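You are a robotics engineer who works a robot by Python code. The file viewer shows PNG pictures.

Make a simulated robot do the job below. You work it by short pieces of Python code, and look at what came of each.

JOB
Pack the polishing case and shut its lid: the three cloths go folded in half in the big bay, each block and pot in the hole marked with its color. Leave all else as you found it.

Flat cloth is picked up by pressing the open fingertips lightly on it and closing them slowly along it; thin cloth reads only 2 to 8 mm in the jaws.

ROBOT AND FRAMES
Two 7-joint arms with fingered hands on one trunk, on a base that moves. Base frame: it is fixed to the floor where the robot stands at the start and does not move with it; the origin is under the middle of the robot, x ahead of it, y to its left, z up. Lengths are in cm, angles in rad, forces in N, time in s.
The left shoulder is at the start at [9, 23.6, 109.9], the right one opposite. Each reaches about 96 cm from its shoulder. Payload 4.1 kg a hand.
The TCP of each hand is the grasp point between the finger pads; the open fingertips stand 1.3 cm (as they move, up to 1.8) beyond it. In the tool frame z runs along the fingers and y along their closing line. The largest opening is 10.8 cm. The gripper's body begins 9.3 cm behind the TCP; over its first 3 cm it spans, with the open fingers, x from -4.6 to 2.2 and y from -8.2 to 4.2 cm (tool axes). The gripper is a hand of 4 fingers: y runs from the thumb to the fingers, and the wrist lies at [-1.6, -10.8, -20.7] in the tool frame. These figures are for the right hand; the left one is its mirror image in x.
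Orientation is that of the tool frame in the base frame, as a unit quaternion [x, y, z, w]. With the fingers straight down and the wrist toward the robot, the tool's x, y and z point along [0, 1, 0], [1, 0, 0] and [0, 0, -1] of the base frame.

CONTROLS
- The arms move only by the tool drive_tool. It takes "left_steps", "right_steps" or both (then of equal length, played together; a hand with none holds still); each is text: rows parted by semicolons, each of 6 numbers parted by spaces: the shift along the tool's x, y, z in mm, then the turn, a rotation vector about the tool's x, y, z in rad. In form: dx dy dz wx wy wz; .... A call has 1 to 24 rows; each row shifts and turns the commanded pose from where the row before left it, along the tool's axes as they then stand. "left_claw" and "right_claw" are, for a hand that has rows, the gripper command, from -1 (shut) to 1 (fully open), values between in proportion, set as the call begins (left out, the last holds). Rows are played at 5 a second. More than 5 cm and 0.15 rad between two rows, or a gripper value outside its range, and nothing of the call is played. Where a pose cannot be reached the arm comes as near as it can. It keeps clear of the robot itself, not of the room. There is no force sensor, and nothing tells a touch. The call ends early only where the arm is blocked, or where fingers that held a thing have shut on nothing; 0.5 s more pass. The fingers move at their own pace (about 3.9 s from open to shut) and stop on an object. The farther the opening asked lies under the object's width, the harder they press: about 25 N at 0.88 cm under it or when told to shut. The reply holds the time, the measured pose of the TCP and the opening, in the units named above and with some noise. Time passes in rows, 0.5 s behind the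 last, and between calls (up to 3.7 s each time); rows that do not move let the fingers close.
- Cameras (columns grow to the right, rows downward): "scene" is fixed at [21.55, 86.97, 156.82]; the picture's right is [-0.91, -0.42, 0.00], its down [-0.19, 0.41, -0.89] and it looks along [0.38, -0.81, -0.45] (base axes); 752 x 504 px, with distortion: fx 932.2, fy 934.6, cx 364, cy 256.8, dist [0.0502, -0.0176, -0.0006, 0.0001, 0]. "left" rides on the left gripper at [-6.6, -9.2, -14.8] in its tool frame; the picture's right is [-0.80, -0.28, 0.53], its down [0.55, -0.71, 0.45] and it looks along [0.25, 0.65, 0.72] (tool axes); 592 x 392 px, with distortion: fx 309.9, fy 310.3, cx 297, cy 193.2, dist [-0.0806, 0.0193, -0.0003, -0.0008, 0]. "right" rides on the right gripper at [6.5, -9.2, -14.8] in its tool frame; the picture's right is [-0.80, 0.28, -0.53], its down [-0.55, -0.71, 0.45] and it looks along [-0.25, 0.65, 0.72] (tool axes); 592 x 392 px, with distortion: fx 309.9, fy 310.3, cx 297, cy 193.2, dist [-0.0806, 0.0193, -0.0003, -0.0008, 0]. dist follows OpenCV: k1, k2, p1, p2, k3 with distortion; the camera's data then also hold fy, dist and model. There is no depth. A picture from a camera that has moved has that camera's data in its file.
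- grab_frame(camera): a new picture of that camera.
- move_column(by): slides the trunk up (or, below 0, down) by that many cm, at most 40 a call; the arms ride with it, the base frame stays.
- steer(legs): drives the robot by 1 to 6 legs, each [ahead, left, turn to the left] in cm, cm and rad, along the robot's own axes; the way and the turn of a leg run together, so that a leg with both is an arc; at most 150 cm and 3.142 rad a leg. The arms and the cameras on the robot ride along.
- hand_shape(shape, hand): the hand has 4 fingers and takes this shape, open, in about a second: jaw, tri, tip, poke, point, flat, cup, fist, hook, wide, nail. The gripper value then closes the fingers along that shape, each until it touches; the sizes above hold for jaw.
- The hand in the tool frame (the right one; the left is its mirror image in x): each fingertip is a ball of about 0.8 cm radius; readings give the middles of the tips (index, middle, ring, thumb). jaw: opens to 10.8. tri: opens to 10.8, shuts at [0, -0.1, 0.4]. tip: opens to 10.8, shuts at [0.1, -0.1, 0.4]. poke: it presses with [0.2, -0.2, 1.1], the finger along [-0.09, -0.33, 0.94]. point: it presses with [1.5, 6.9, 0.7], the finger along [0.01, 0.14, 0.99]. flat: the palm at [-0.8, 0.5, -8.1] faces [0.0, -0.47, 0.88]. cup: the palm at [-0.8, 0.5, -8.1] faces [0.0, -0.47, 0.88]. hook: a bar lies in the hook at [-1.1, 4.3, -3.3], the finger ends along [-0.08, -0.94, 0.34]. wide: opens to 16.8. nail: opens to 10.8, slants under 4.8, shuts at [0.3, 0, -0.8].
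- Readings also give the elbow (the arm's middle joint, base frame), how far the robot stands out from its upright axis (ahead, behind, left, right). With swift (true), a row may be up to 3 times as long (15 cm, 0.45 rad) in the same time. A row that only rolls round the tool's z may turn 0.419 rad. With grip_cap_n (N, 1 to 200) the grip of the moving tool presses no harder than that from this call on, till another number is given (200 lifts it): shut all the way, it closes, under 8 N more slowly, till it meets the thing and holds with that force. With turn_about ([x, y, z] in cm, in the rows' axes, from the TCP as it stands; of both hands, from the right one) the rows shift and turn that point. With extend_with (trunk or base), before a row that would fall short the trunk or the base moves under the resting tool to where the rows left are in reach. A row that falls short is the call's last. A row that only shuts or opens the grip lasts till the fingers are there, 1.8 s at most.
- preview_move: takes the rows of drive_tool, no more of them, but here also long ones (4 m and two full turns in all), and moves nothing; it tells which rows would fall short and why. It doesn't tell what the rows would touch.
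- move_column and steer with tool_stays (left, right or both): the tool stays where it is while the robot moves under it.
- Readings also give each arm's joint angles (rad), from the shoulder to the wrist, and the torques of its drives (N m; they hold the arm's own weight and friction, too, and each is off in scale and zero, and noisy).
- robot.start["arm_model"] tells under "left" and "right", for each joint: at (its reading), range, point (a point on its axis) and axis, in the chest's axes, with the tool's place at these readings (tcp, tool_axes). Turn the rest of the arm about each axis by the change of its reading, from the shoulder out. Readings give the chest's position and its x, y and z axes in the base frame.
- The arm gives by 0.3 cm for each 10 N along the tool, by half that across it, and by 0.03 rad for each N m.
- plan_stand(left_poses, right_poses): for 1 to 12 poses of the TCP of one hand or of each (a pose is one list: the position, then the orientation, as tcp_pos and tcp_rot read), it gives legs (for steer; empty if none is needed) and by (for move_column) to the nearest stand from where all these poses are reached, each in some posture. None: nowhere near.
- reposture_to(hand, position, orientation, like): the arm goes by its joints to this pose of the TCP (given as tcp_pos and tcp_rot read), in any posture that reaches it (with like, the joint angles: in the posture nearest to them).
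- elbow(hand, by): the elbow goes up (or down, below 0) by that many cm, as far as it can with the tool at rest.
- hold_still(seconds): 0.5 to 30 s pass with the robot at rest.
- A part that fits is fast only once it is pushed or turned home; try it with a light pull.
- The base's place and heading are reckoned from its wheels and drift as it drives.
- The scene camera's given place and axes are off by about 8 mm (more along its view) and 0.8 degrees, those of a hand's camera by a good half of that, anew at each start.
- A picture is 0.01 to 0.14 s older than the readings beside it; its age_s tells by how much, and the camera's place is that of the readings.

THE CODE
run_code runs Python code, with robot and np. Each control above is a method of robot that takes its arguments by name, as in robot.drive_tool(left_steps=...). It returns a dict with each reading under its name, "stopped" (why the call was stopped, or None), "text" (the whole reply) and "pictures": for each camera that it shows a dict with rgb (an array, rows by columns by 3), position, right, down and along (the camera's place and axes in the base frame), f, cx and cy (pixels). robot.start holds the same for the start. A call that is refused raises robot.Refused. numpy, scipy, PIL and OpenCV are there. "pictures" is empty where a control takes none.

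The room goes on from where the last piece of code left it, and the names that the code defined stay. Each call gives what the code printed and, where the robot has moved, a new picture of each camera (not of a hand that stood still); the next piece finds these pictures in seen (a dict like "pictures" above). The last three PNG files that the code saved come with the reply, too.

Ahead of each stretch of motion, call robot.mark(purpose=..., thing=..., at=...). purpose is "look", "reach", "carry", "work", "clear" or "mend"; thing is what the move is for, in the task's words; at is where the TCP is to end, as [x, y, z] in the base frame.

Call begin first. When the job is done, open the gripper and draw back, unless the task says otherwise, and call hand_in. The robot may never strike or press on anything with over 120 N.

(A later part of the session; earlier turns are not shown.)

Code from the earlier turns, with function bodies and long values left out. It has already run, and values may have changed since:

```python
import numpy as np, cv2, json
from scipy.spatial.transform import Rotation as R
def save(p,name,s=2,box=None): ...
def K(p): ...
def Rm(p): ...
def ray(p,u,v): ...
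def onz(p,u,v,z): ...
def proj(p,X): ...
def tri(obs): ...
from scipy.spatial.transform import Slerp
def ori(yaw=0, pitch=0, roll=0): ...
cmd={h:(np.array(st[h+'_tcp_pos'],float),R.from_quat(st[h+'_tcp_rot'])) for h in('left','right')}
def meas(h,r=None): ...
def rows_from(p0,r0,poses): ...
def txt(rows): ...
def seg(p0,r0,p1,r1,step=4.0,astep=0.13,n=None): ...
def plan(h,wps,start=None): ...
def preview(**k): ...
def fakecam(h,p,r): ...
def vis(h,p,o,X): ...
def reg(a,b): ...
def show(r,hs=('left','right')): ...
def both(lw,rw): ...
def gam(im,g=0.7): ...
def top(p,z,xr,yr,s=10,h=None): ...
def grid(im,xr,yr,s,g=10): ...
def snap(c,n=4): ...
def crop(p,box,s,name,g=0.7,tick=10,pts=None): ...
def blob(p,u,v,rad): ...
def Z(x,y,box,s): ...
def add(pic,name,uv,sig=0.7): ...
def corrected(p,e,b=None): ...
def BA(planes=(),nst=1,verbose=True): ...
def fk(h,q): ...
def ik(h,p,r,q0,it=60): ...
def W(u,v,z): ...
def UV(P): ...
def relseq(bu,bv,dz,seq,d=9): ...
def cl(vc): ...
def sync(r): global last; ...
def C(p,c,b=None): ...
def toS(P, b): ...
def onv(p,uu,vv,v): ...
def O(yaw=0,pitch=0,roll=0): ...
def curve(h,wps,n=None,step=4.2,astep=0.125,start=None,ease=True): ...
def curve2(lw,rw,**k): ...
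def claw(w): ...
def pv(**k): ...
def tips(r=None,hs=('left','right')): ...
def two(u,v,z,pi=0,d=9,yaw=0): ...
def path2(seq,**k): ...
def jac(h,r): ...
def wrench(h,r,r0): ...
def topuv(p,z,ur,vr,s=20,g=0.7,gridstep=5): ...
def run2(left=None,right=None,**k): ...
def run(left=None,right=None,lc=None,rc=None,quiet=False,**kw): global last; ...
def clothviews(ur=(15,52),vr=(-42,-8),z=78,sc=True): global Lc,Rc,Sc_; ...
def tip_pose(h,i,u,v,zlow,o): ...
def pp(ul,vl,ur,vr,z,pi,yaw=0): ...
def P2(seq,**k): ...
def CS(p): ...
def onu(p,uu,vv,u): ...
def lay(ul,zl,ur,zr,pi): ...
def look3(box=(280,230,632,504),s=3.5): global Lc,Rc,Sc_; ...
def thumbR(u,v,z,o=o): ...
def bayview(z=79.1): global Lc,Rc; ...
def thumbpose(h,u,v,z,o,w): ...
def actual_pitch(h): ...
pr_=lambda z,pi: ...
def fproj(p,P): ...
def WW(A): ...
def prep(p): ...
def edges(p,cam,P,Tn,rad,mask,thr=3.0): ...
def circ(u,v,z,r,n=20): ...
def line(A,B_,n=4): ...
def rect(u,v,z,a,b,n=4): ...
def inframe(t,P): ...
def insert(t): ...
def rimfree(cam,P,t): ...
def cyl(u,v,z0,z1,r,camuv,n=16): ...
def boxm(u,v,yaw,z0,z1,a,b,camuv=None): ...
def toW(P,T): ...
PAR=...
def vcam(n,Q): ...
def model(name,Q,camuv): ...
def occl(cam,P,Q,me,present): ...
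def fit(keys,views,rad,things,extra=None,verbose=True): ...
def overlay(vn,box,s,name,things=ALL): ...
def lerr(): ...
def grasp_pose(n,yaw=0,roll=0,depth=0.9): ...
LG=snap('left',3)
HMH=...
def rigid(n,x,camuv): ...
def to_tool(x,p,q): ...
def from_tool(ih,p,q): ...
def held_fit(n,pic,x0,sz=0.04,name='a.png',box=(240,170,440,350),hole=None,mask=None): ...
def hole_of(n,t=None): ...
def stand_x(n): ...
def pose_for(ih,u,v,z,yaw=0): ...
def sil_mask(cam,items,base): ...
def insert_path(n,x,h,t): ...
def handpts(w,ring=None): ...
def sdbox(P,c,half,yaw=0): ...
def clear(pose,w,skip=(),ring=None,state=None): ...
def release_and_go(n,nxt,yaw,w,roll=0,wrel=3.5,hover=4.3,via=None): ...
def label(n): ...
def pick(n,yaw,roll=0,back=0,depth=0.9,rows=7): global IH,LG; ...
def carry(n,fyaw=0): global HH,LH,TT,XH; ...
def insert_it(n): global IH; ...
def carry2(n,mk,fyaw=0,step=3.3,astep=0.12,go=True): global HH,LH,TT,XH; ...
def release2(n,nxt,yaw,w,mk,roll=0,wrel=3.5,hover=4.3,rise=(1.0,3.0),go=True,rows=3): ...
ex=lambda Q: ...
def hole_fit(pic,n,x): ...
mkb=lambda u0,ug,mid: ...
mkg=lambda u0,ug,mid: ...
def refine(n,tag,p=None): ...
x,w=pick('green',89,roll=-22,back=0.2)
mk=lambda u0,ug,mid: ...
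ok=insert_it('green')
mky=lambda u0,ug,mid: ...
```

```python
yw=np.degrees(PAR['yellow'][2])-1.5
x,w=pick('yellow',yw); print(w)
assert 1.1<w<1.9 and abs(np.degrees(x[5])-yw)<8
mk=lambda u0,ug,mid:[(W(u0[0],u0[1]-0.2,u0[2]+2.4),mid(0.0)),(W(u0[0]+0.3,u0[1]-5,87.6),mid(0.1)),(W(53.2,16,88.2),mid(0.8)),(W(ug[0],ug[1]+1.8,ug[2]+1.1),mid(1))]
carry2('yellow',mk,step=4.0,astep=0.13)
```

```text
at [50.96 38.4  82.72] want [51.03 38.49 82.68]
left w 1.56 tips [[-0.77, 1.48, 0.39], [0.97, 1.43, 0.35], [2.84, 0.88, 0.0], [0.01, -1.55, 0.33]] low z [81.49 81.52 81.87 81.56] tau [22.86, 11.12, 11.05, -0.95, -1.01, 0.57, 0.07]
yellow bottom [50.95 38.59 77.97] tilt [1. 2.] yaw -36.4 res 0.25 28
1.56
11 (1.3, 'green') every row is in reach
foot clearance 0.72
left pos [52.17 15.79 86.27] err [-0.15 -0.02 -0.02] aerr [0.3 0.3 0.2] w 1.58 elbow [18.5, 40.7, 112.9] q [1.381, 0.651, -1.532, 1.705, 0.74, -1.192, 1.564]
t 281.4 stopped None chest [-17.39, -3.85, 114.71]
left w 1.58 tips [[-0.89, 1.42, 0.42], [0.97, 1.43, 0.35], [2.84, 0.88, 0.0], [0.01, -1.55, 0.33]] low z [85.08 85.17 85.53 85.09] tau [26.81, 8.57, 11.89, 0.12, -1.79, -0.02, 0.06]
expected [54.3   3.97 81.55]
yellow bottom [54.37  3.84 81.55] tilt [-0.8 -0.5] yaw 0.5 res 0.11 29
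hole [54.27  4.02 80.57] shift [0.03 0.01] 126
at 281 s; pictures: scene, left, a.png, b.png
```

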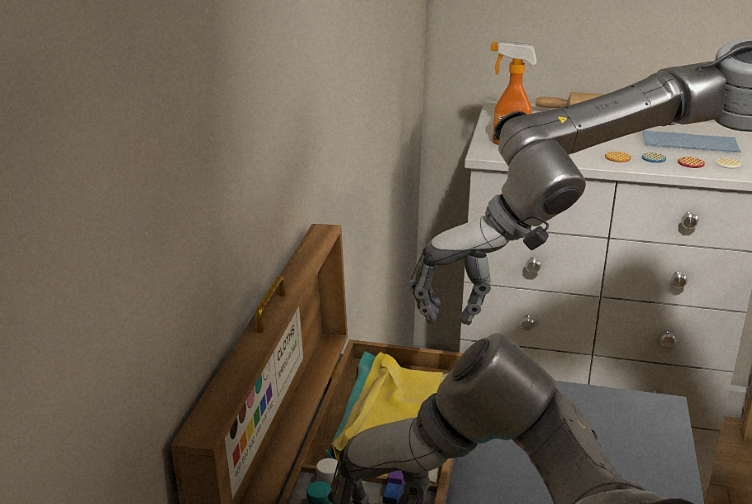

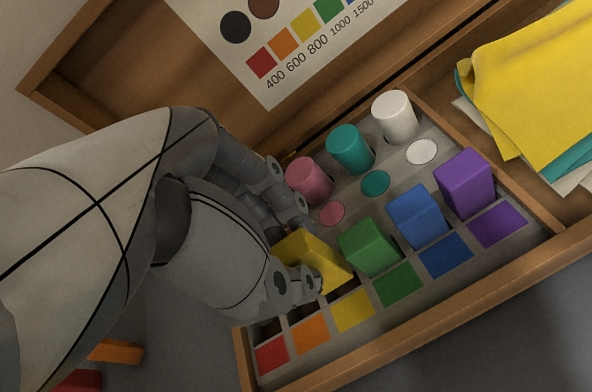

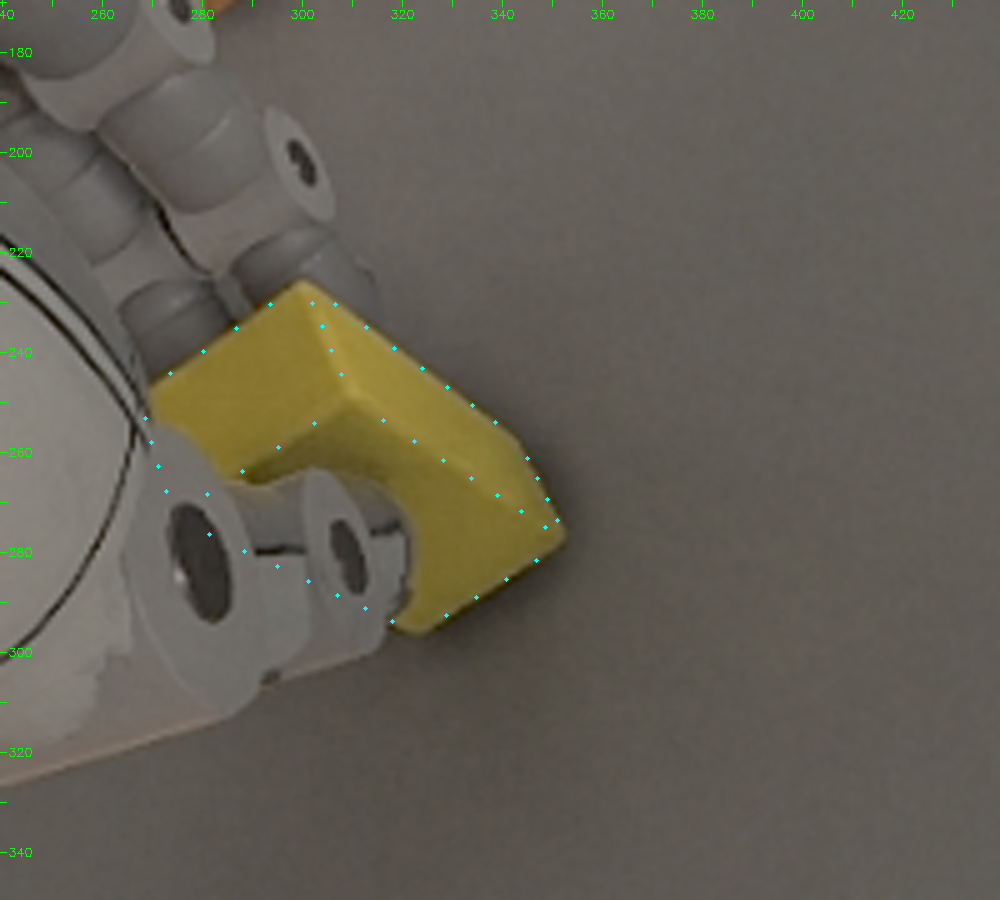

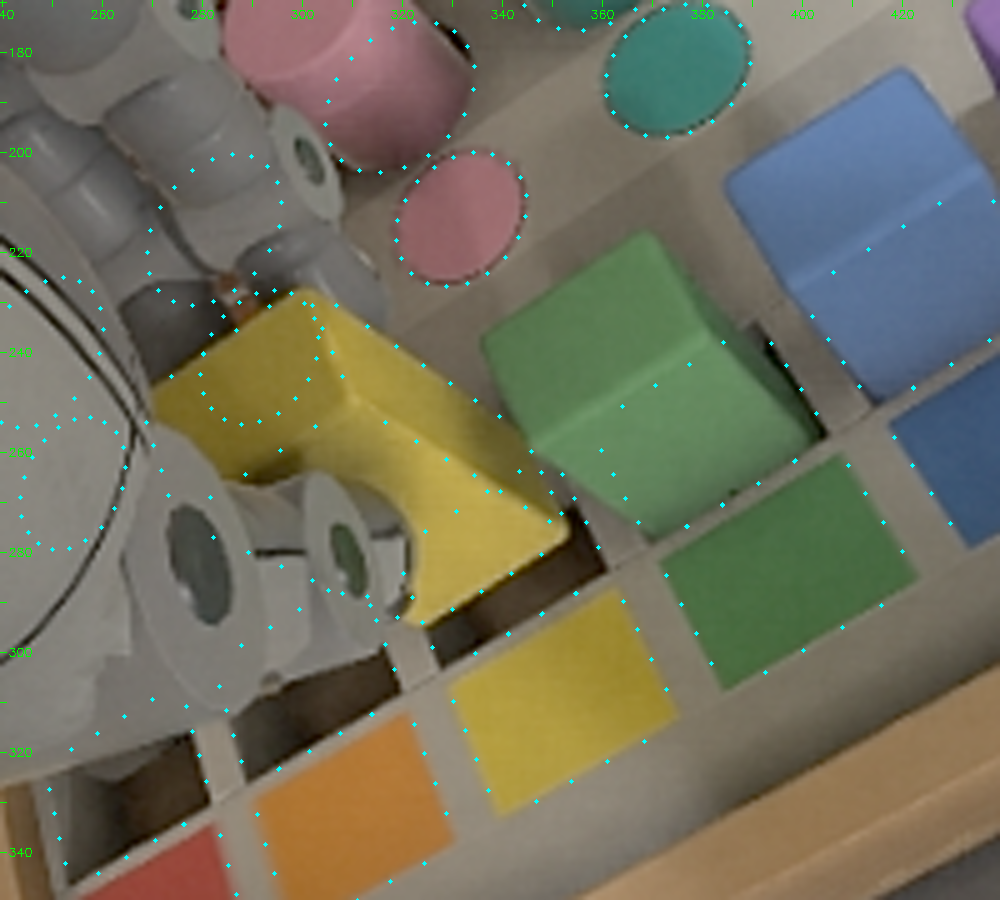

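```python
ok=insert_it('yellow'); print(ok)
mko=lambda u0,ug,mid:[(W(u0[0],u0[1]+2.5,88.6),mid(0.02)),(W(57,18,89.2),mid(0.55)),(W(ug[0]-0.5,ug[1]-3,88.3),mid(0.97))]
if ok: release2('yellow','orange',-40,3.5,mko,wrel=2.8); refine('orange','Lorange')
```

```text
left pos [52.12 15.96 83.66] err [-0.13  0.05 -0.03] aerr [ 0.2 -0.1  0.2] w 1.6 elbow [18.5, 40.4, 111.2] q [1.342, 0.632, -1.548, 1.676, 0.702, -1.171, 1.559]
t 283.1 stopped None chest [-17.38, -3.86, 114.71]
force [ 3.66 -0.4  -2.58 -0.03  0.26 -0.03]
left w 1.6 tips [[-0.89, 1.42, 0.42], [0.93, 1.47, 0.47], [2.84, 0.88, 0.0], [0.01, -1.55, 0.33]] low z [82.46 82.45 82.94 82.49] tau [28.19, 8.4, 11.85, 1.29, -1.88, -0.07, 0.04]
yellow bottom [54.7   4.27 78.94] tilt [ 2.6 -4.1] yaw 1.1 res 0.15 31
top moved px 0.91 z err -0.03
True
9 (1.8, 'yellow') every row is in reach at grasp [(3.5, 'red'), (6.3, 'wall'), (13.2, 'case')]
left pos [51.76 43.48 87.03] err [-0.22  0.    0.05] aerr [0.1 0.1 0.2] w 3.64 elbow [9.1, 51.5, 116.5] q [1.323, 1.038, -1.438, 1.356, 1.763, -0.688, -0.187]
t 288.3 stopped None chest [-17.41, -3.75, 114.71]
orange was [60.44 30.85] [-39.1] now [60.62 30.94] [-39.3]
at 288 s; pictures: scene, left, c.png, a.png
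```

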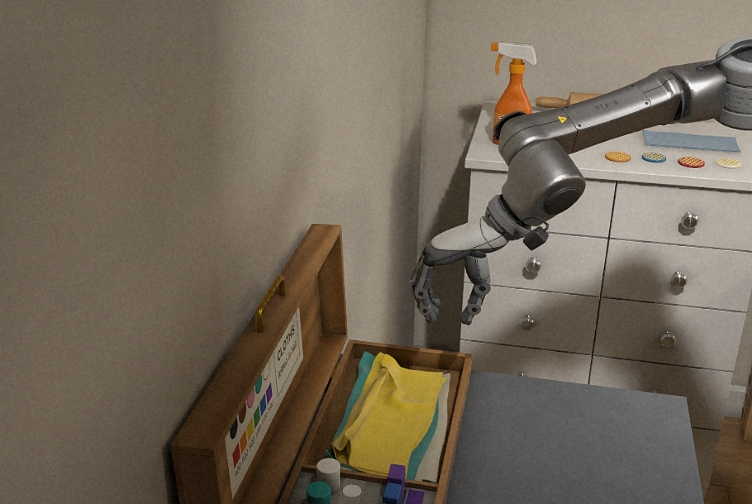

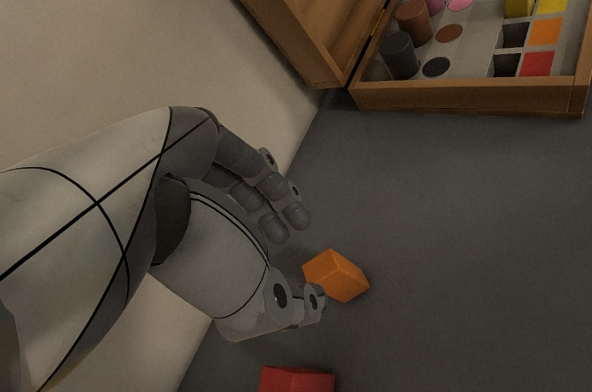

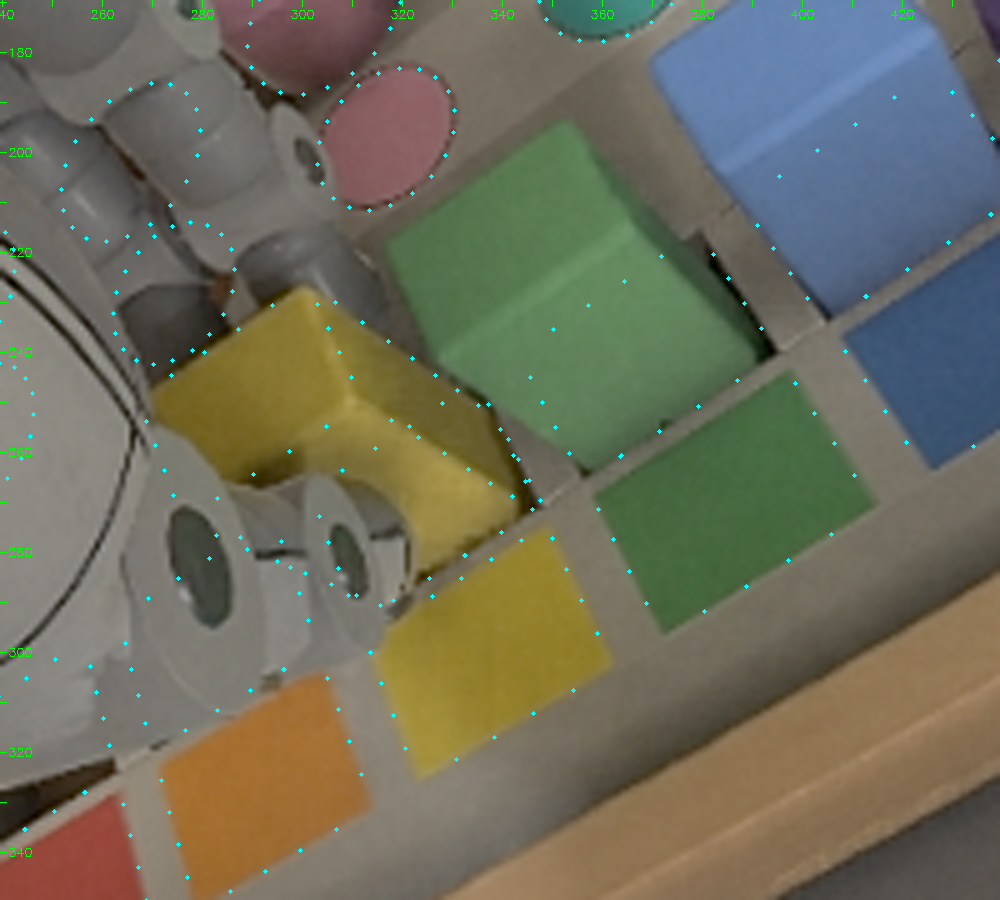

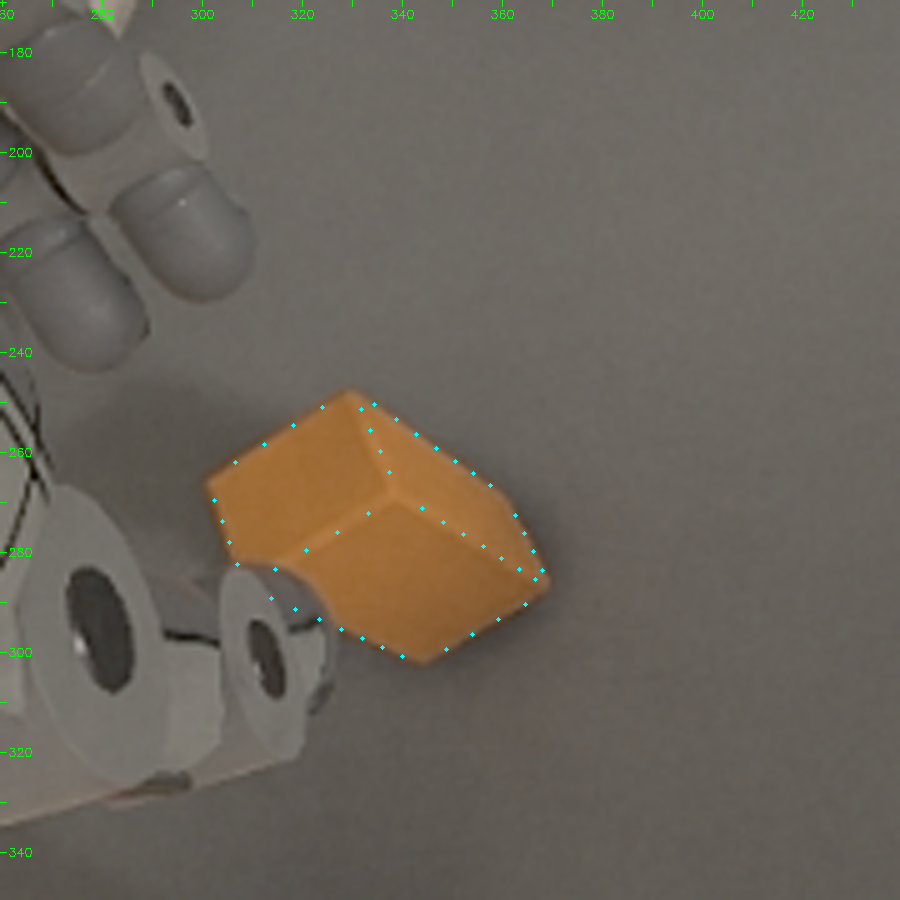

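```python
yw=np.degrees(PAR['orange'][2])-1.5
x,w=pick('orange',yw); print(w)
assert 1.1<w<1.9 and abs(np.degrees(x[5])-yw)<8
mk=lambda u0,ug,mid:[(W(u0[0],u0[1]-0.2,u0[2]+2.4),mid(0.0)),(W(u0[0]-1.5,u0[1]-5,87.5),mid(0.15)),(W(55.0,15.5,88.0),mid(0.85)),(W(ug[0],ug[1]+1.8,ug[2]+1.1),mid(1))]
carry2('orange',mk,step=4.0,astep=0.13)
```

```text
at [60.62 30.94 82.68] want [60.56 30.87 82.68]
left w 1.45 tips [[-0.86, 1.37, 0.42], [1.06, 1.31, 0.39], [2.79, 0.75, -0.02], [-0.01, -1.55, 0.29]] low z [81.46 81.48 81.89 81.6 ] tau [27.37, 12.14, 10.89, -1.31, -0.87, 0.46, 0.07]
orange bottom [60.29 31.05 77.96] tilt [-0.2  1.7] yaw -36.9 res 0.24 28
1.45
9 (1.3, 'yellow') every row is in reach
foot clearance 0.71
left pos [51.49 19.41 86.29] err [-0.13  0.03 -0.01] aerr [0.2 0.2 0.2] w 1.45 elbow [17.0, 43.2, 114.3] q [1.389, 0.735, -1.569, 1.738, 0.766, -1.119, 1.506]
t 295.7 stopped None chest [-17.39, -3.84, 114.83]
left w 1.45 tips [[-0.86, 1.37, 0.42], [1.06, 1.31, 0.39], [2.79, 0.75, -0.02], [-0.01, -1.55, 0.29]] low z [85.07 85.14 85.59 85.18] tau [26.58, 8.83, 12.06, 0.13, -1.85, -0.04, 0.11]
expected [54.32  7.5  81.57]
orange bottom [54.33  7.48 81.57] tilt [0.9 0.5] yaw 2.6 res 0.12 25
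hole [54.22  7.52 80.57] shift [-0.01  0.01] 125
at 296 s; pictures: scene, left, a.png, b.png
```

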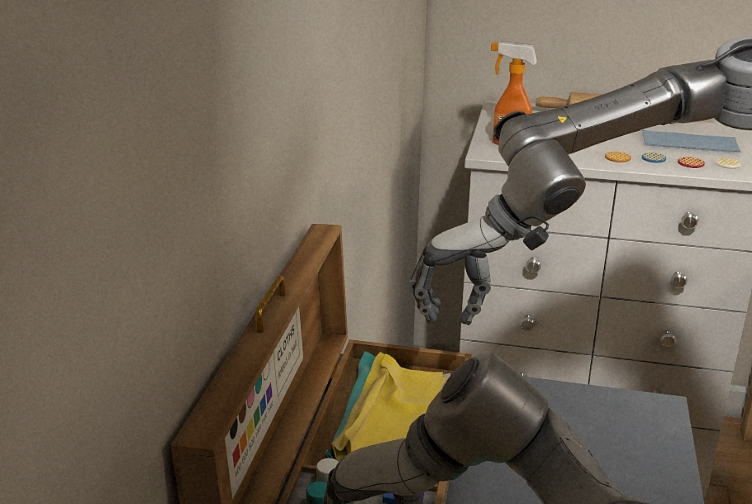

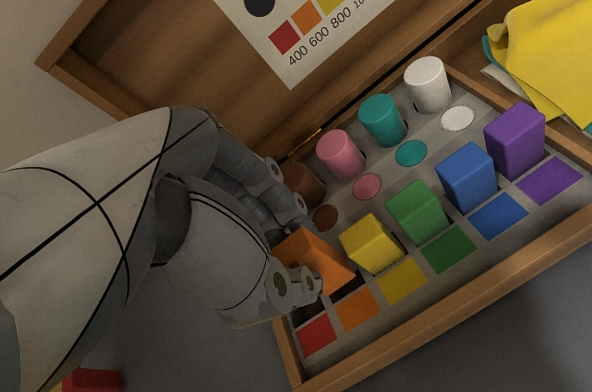

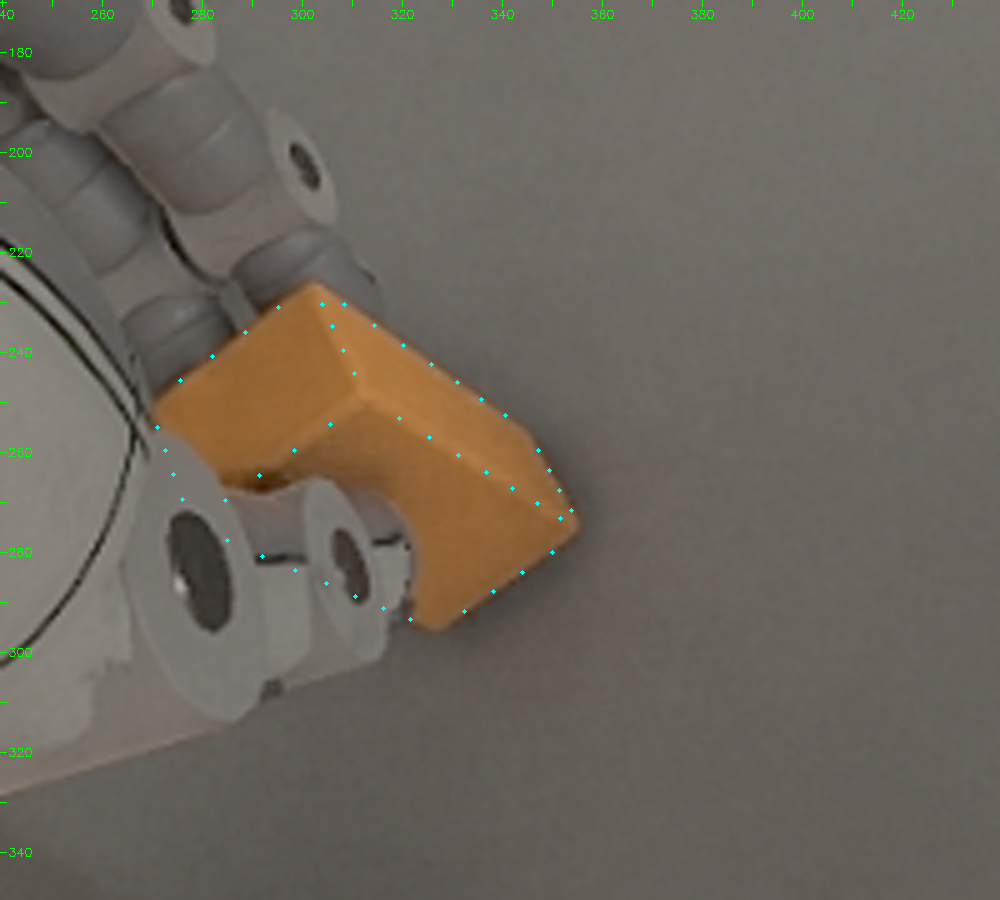

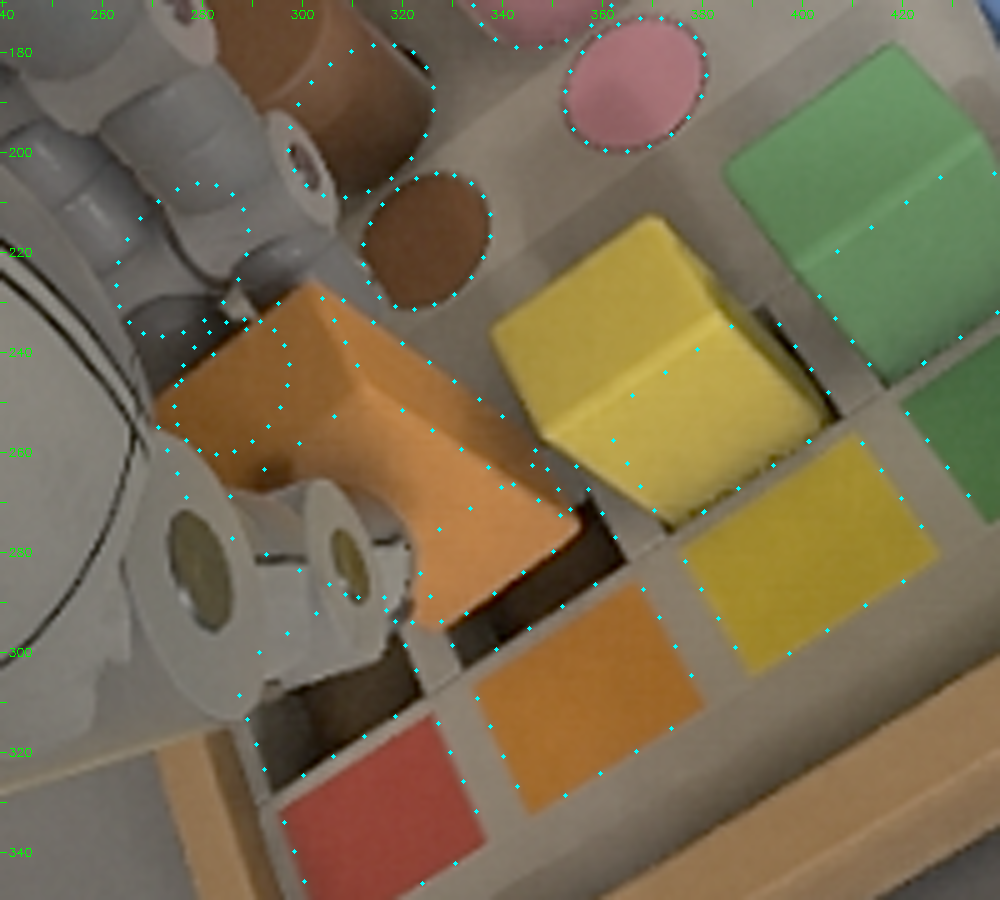

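```python
ok=insert_it('orange'); print(ok)
mkr=lambda u0,ug,mid:[(W(u0[0],u0[1]+2.5,88.6),mid(0.02)),(W(57,24,89.2),mid(0.55)),(W(ug[0]-0.5,ug[1]-3,88.3),mid(0.97))]
if ok:
    release2('orange','red',-69,3.5,mkr,wrel=2.8,go=False)
    g=grasp_pose('red',-69); p0,q0=cmd['left']; mid=Slerp([0,1],R.concatenate([q0,g[1]]))
    a=curve('left',mkr(UV(p0),UV(g[0]),mid)+[(g[0]+[0,0,4],g[1]),g],step=4,astep=.13)
    print(robot.preview_move(left_steps=txt(rows_from(p0,q0,a)))['text'])
```

```text
left pos [51.38 19.5  83.65] err [-0.07  0.05 -0.03] aerr [ 0.1 -0.2  0.2] w 1.45 elbow [16.5, 43.6, 112.2] q [1.333, 0.733, -1.574, 1.723, 0.695, -1.056, 1.497]
t 297.4 stopped None chest [-17.39, -3.83, 114.83]
force [ 3.09 -0.51  0.04  0.06  0.43  0.  ]
left w 1.45 tips [[-0.86, 1.37, 0.42], [1.06, 1.31, 0.39], [2.79, 0.75, -0.02], [-0.01, -1.55, 0.29]] low z [82.46 82.5  82.91 82.52] tau [26.15, 8.65, 11.4, 1.09, -1.83, -0.05, 0.08]
orange bottom [54.97  7.71 78.92] tilt [ 1.5 -7.6] yaw 1.0 res 0.21 28
top moved px 0.76 z err -0.03
True
12 (1.8, 'orange') every row is in reach at grasp [(8.0, 'wall'), (19.8, 'case'), (20.6, 'lidL')]
every row is in reach
left fingertips at the last pose, as now bent (base frame): [[49.6, 49.4, 82.3], [51.0, 50.5, 82.3], [52.2, 52.0, 82.7], [48.6, 52.4, 82.5]]
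at 297 s; pictures: scene, left, c.png
```

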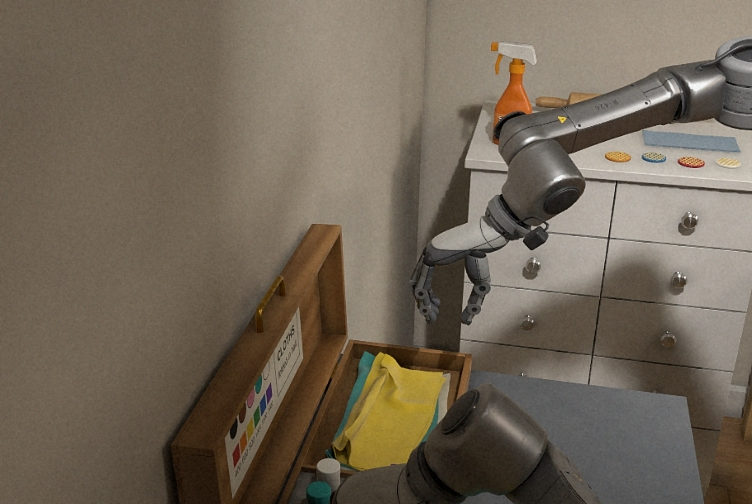

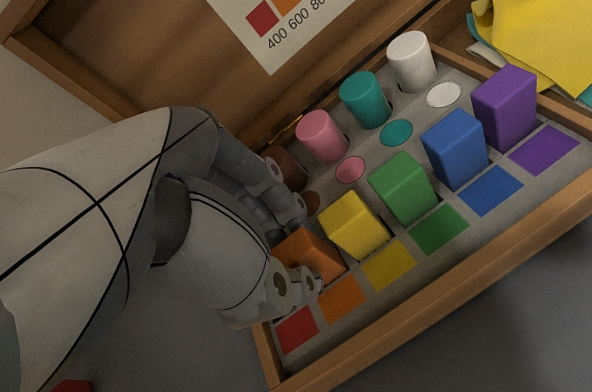

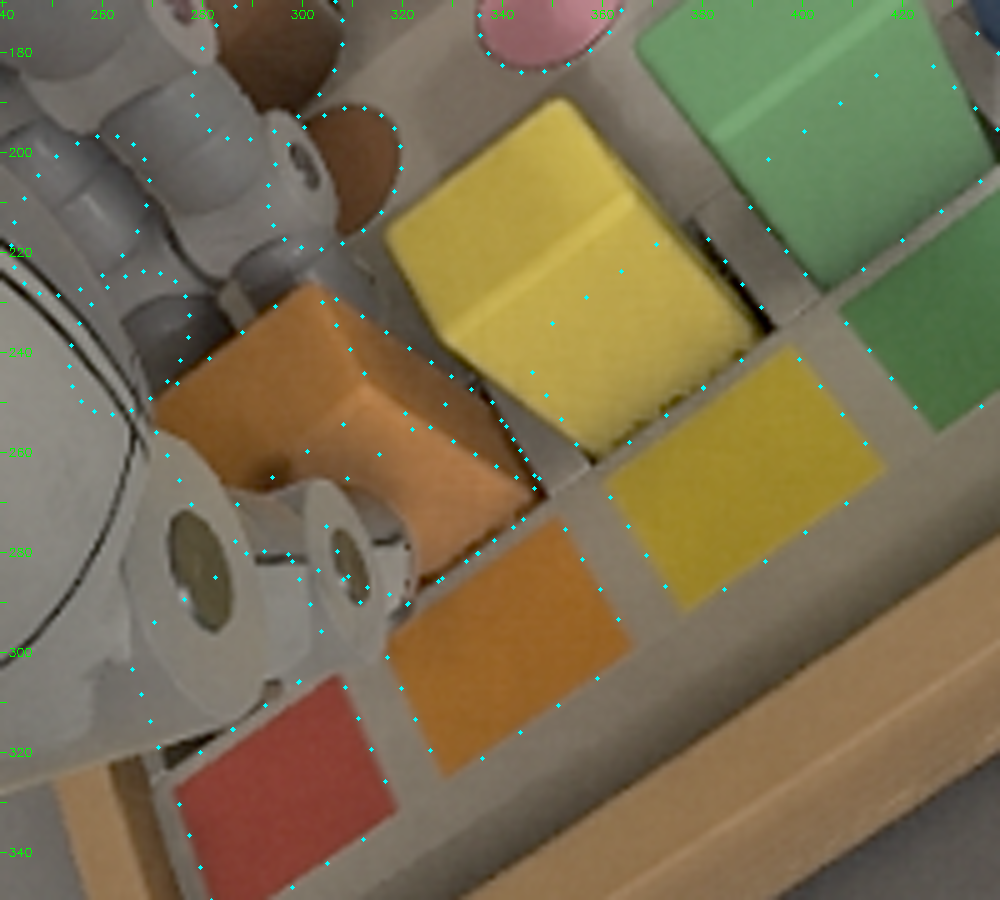

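```python
release2('orange','red',-69,3.5,mkr,wrel=2.8); refine('red','Lred');
```

```text
12 (1.8, 'orange') every row is in reach at grasp [(8.0, 'wall'), (19.8, 'case'), (20.6, 'lidL')]
left pos [49.49 51.05 87.06] err [-0.22  0.07  0.08] aerr [0.2 0.1 0. ] w 3.43 elbow [12.9, 48.0, 113.6] q [1.278, 0.876, -1.154, 0.73, 2.119, -1.257, -1.227]
t 303.5 stopped None chest [-17.41, -3.73, 114.78]
red was [59.93 38.63] [-68.] now [60.12 38.62] [-70.4]
at 303 s; pictures: scene, left, a.png
```

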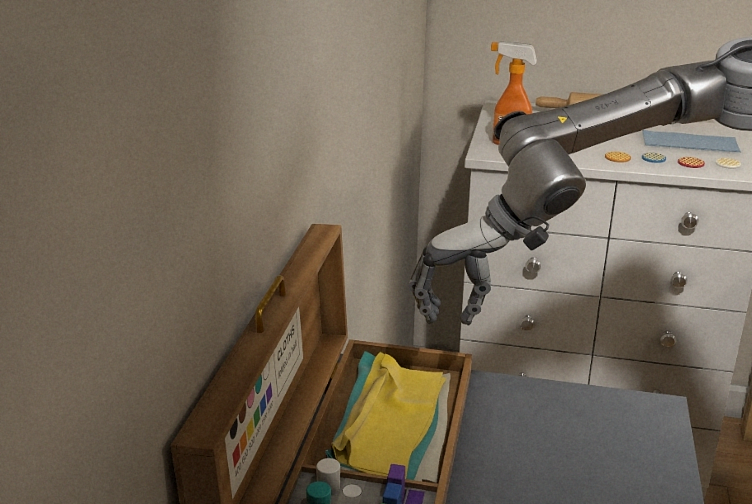

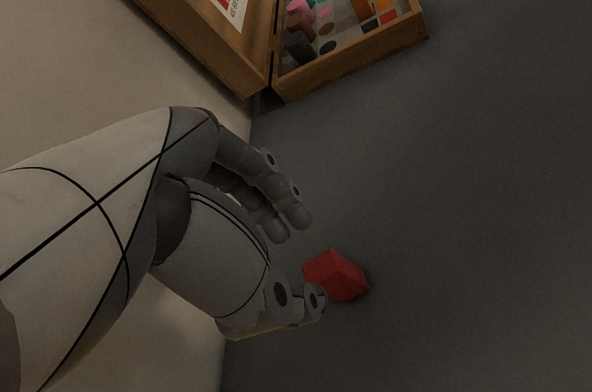

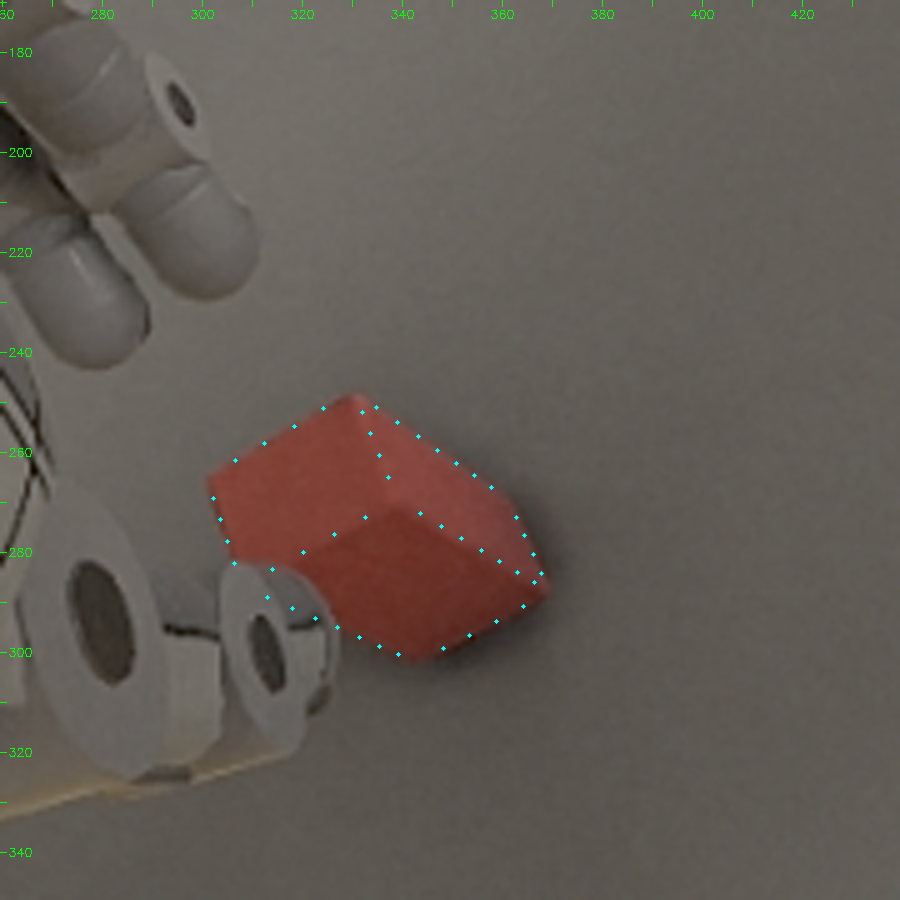

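```python
yw=np.degrees(PAR['red'][2])-1.0
x,w=pick('red',yw); print(w)
assert 1.1<w<1.9 and abs(np.degrees(x[5])-yw)<8
mk=lambda u0,ug,mid:[(W(u0[0],u0[1]-0.2,u0[2]+2.2),mid(0.0)),(W(u0[0]-1.5,u0[1]-6,87.3),mid(0.2)),(W(55.0,18,87.9),mid(0.88)),(W(ug[0],ug[1]+1.8,ug[2]+1.1),mid(1))]
carry2('red',mk,step=4.0,astep=0.13)
```

```text
at [60.   38.56 82.61] want [60.03 38.59 82.68]
left w 1.58 tips [[-0.84, 1.46, 0.36], [1.1, 1.66, 0.41], [2.73, 1.14, -0.01], [-0.04, -1.37, 0.29]] low z [81.5  81.44 81.86 81.57] tau [30.28, 12.97, 4.43, 5.53, 0.01, -0.04, 0.07]
red bottom [60.07 38.71 77.96] tilt [1.6 1.4] yaw -72.9 res 0.21 28
1.58
13 (1.3, 'orange') every row is in reach
foot clearance 0.72
left pos [50.49 22.76 86.27] err [-0.13  0.11 -0.  ] aerr [0.1 0.3 0.1] w 1.46 elbow [12.4, 39.4, 95.4] q [0.874, 0.496, -0.798, 1.71, 0.407, -1.546, 1.026]
t 311.6 stopped None chest [-17.41, -3.84, 114.75]
left w 1.46 tips [[-0.84, 1.46, 0.36], [1.1, 1.66, 0.41], [2.73, 1.14, -0.01], [-0.04, -1.37, 0.29]] low z [85.14 85.12 85.55 85.14] tau [25.21, 6.87, 10.16, 6.19, -1.84, 0.29, 0.11]
expected [54.29 11.08 81.57]
red bottom [54.39 11.1  81.57] tilt [ 1.  -0.5] yaw 1.8 res 0.1 24
hole [54.24 11.   80.57] shift [ 0.02 -0.01] 104
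at 312 s; pictures: scene, left, a.png, b.png
```

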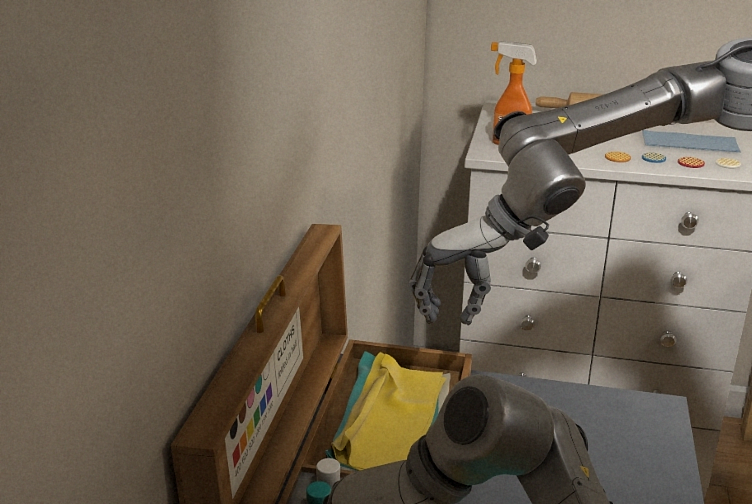

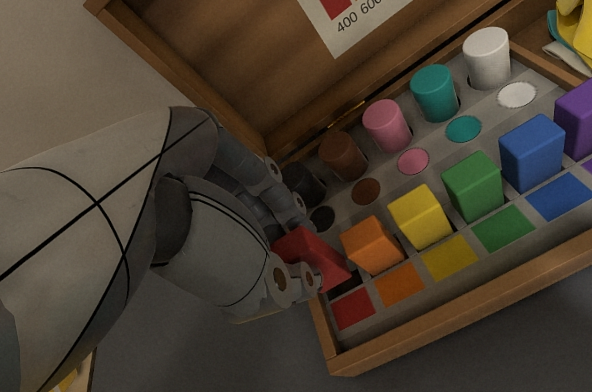

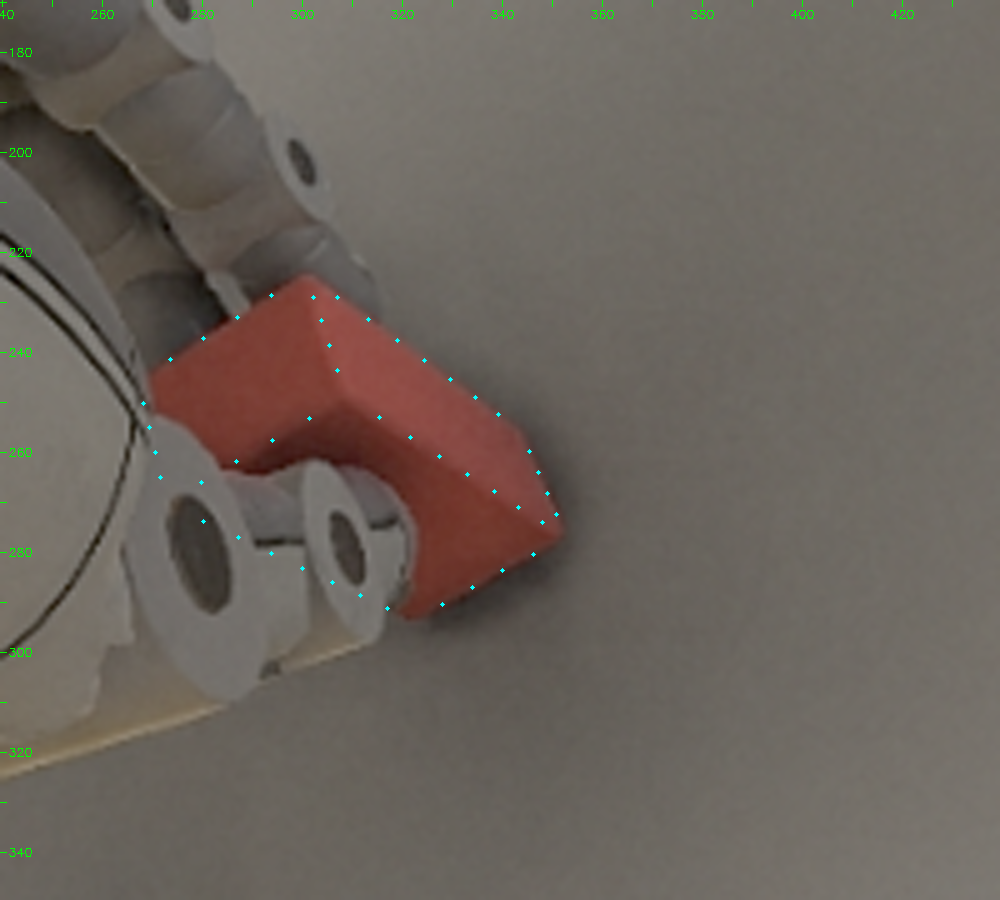

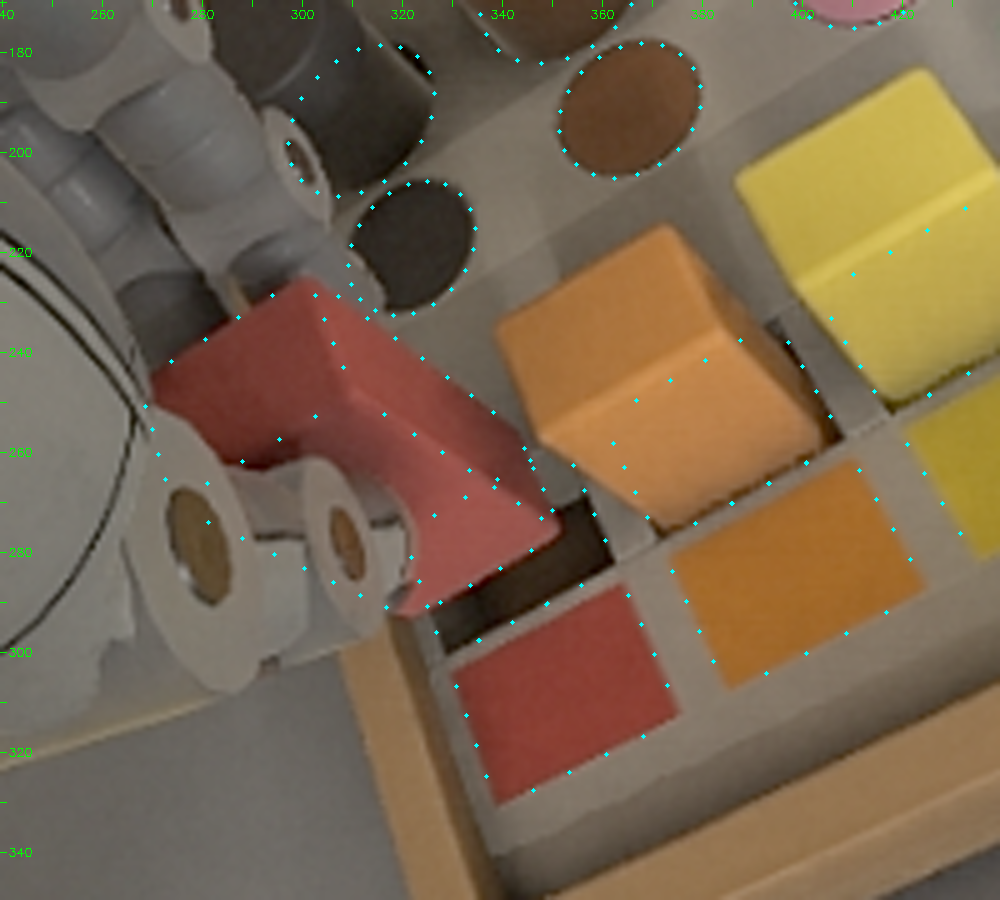

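```python
ok=insert_it('red'); print(ok)
S9=snap('scene',6); R9=snap('right',4)
crop(S9,(230,255,320,355),9,'a.png',g=0.7)
crop(R9,(0,0,592,392),2,'b.png',g=0.7)
```

```text
left pos [50.29 22.72 83.66] err [-0.23  0.12  0.01] aerr [0.  0.1 0.2] w 1.5 elbow [11.3, 39.5, 94.1] q [0.833, 0.494, -0.805, 1.693, 0.396, -1.478, 1.007]
t 313.3 stopped None chest [-17.42, -3.84, 114.75]
force [ 0.49  0.89  1.58 -0.19  0.38 -0.01]
left w 1.5 tips [[-0.84, 1.46, 0.36], [1.1, 1.66, 0.41], [2.73, 1.14, -0.01], [-0.04, -1.37, 0.29]] low z [82.53 82.48 82.88 82.54] tau [24.63, 6.48, 9.19, 6.3, -1.88, 0.38, 0.01]
red bottom [55.26 11.25 78.96] tilt [  1.  -11.3] yaw -0.1 res 0.38 18
top moved px 1.3 z err 0.01
True
at 313 s; pictures: scene, left, c.png, a.png, b.png
```

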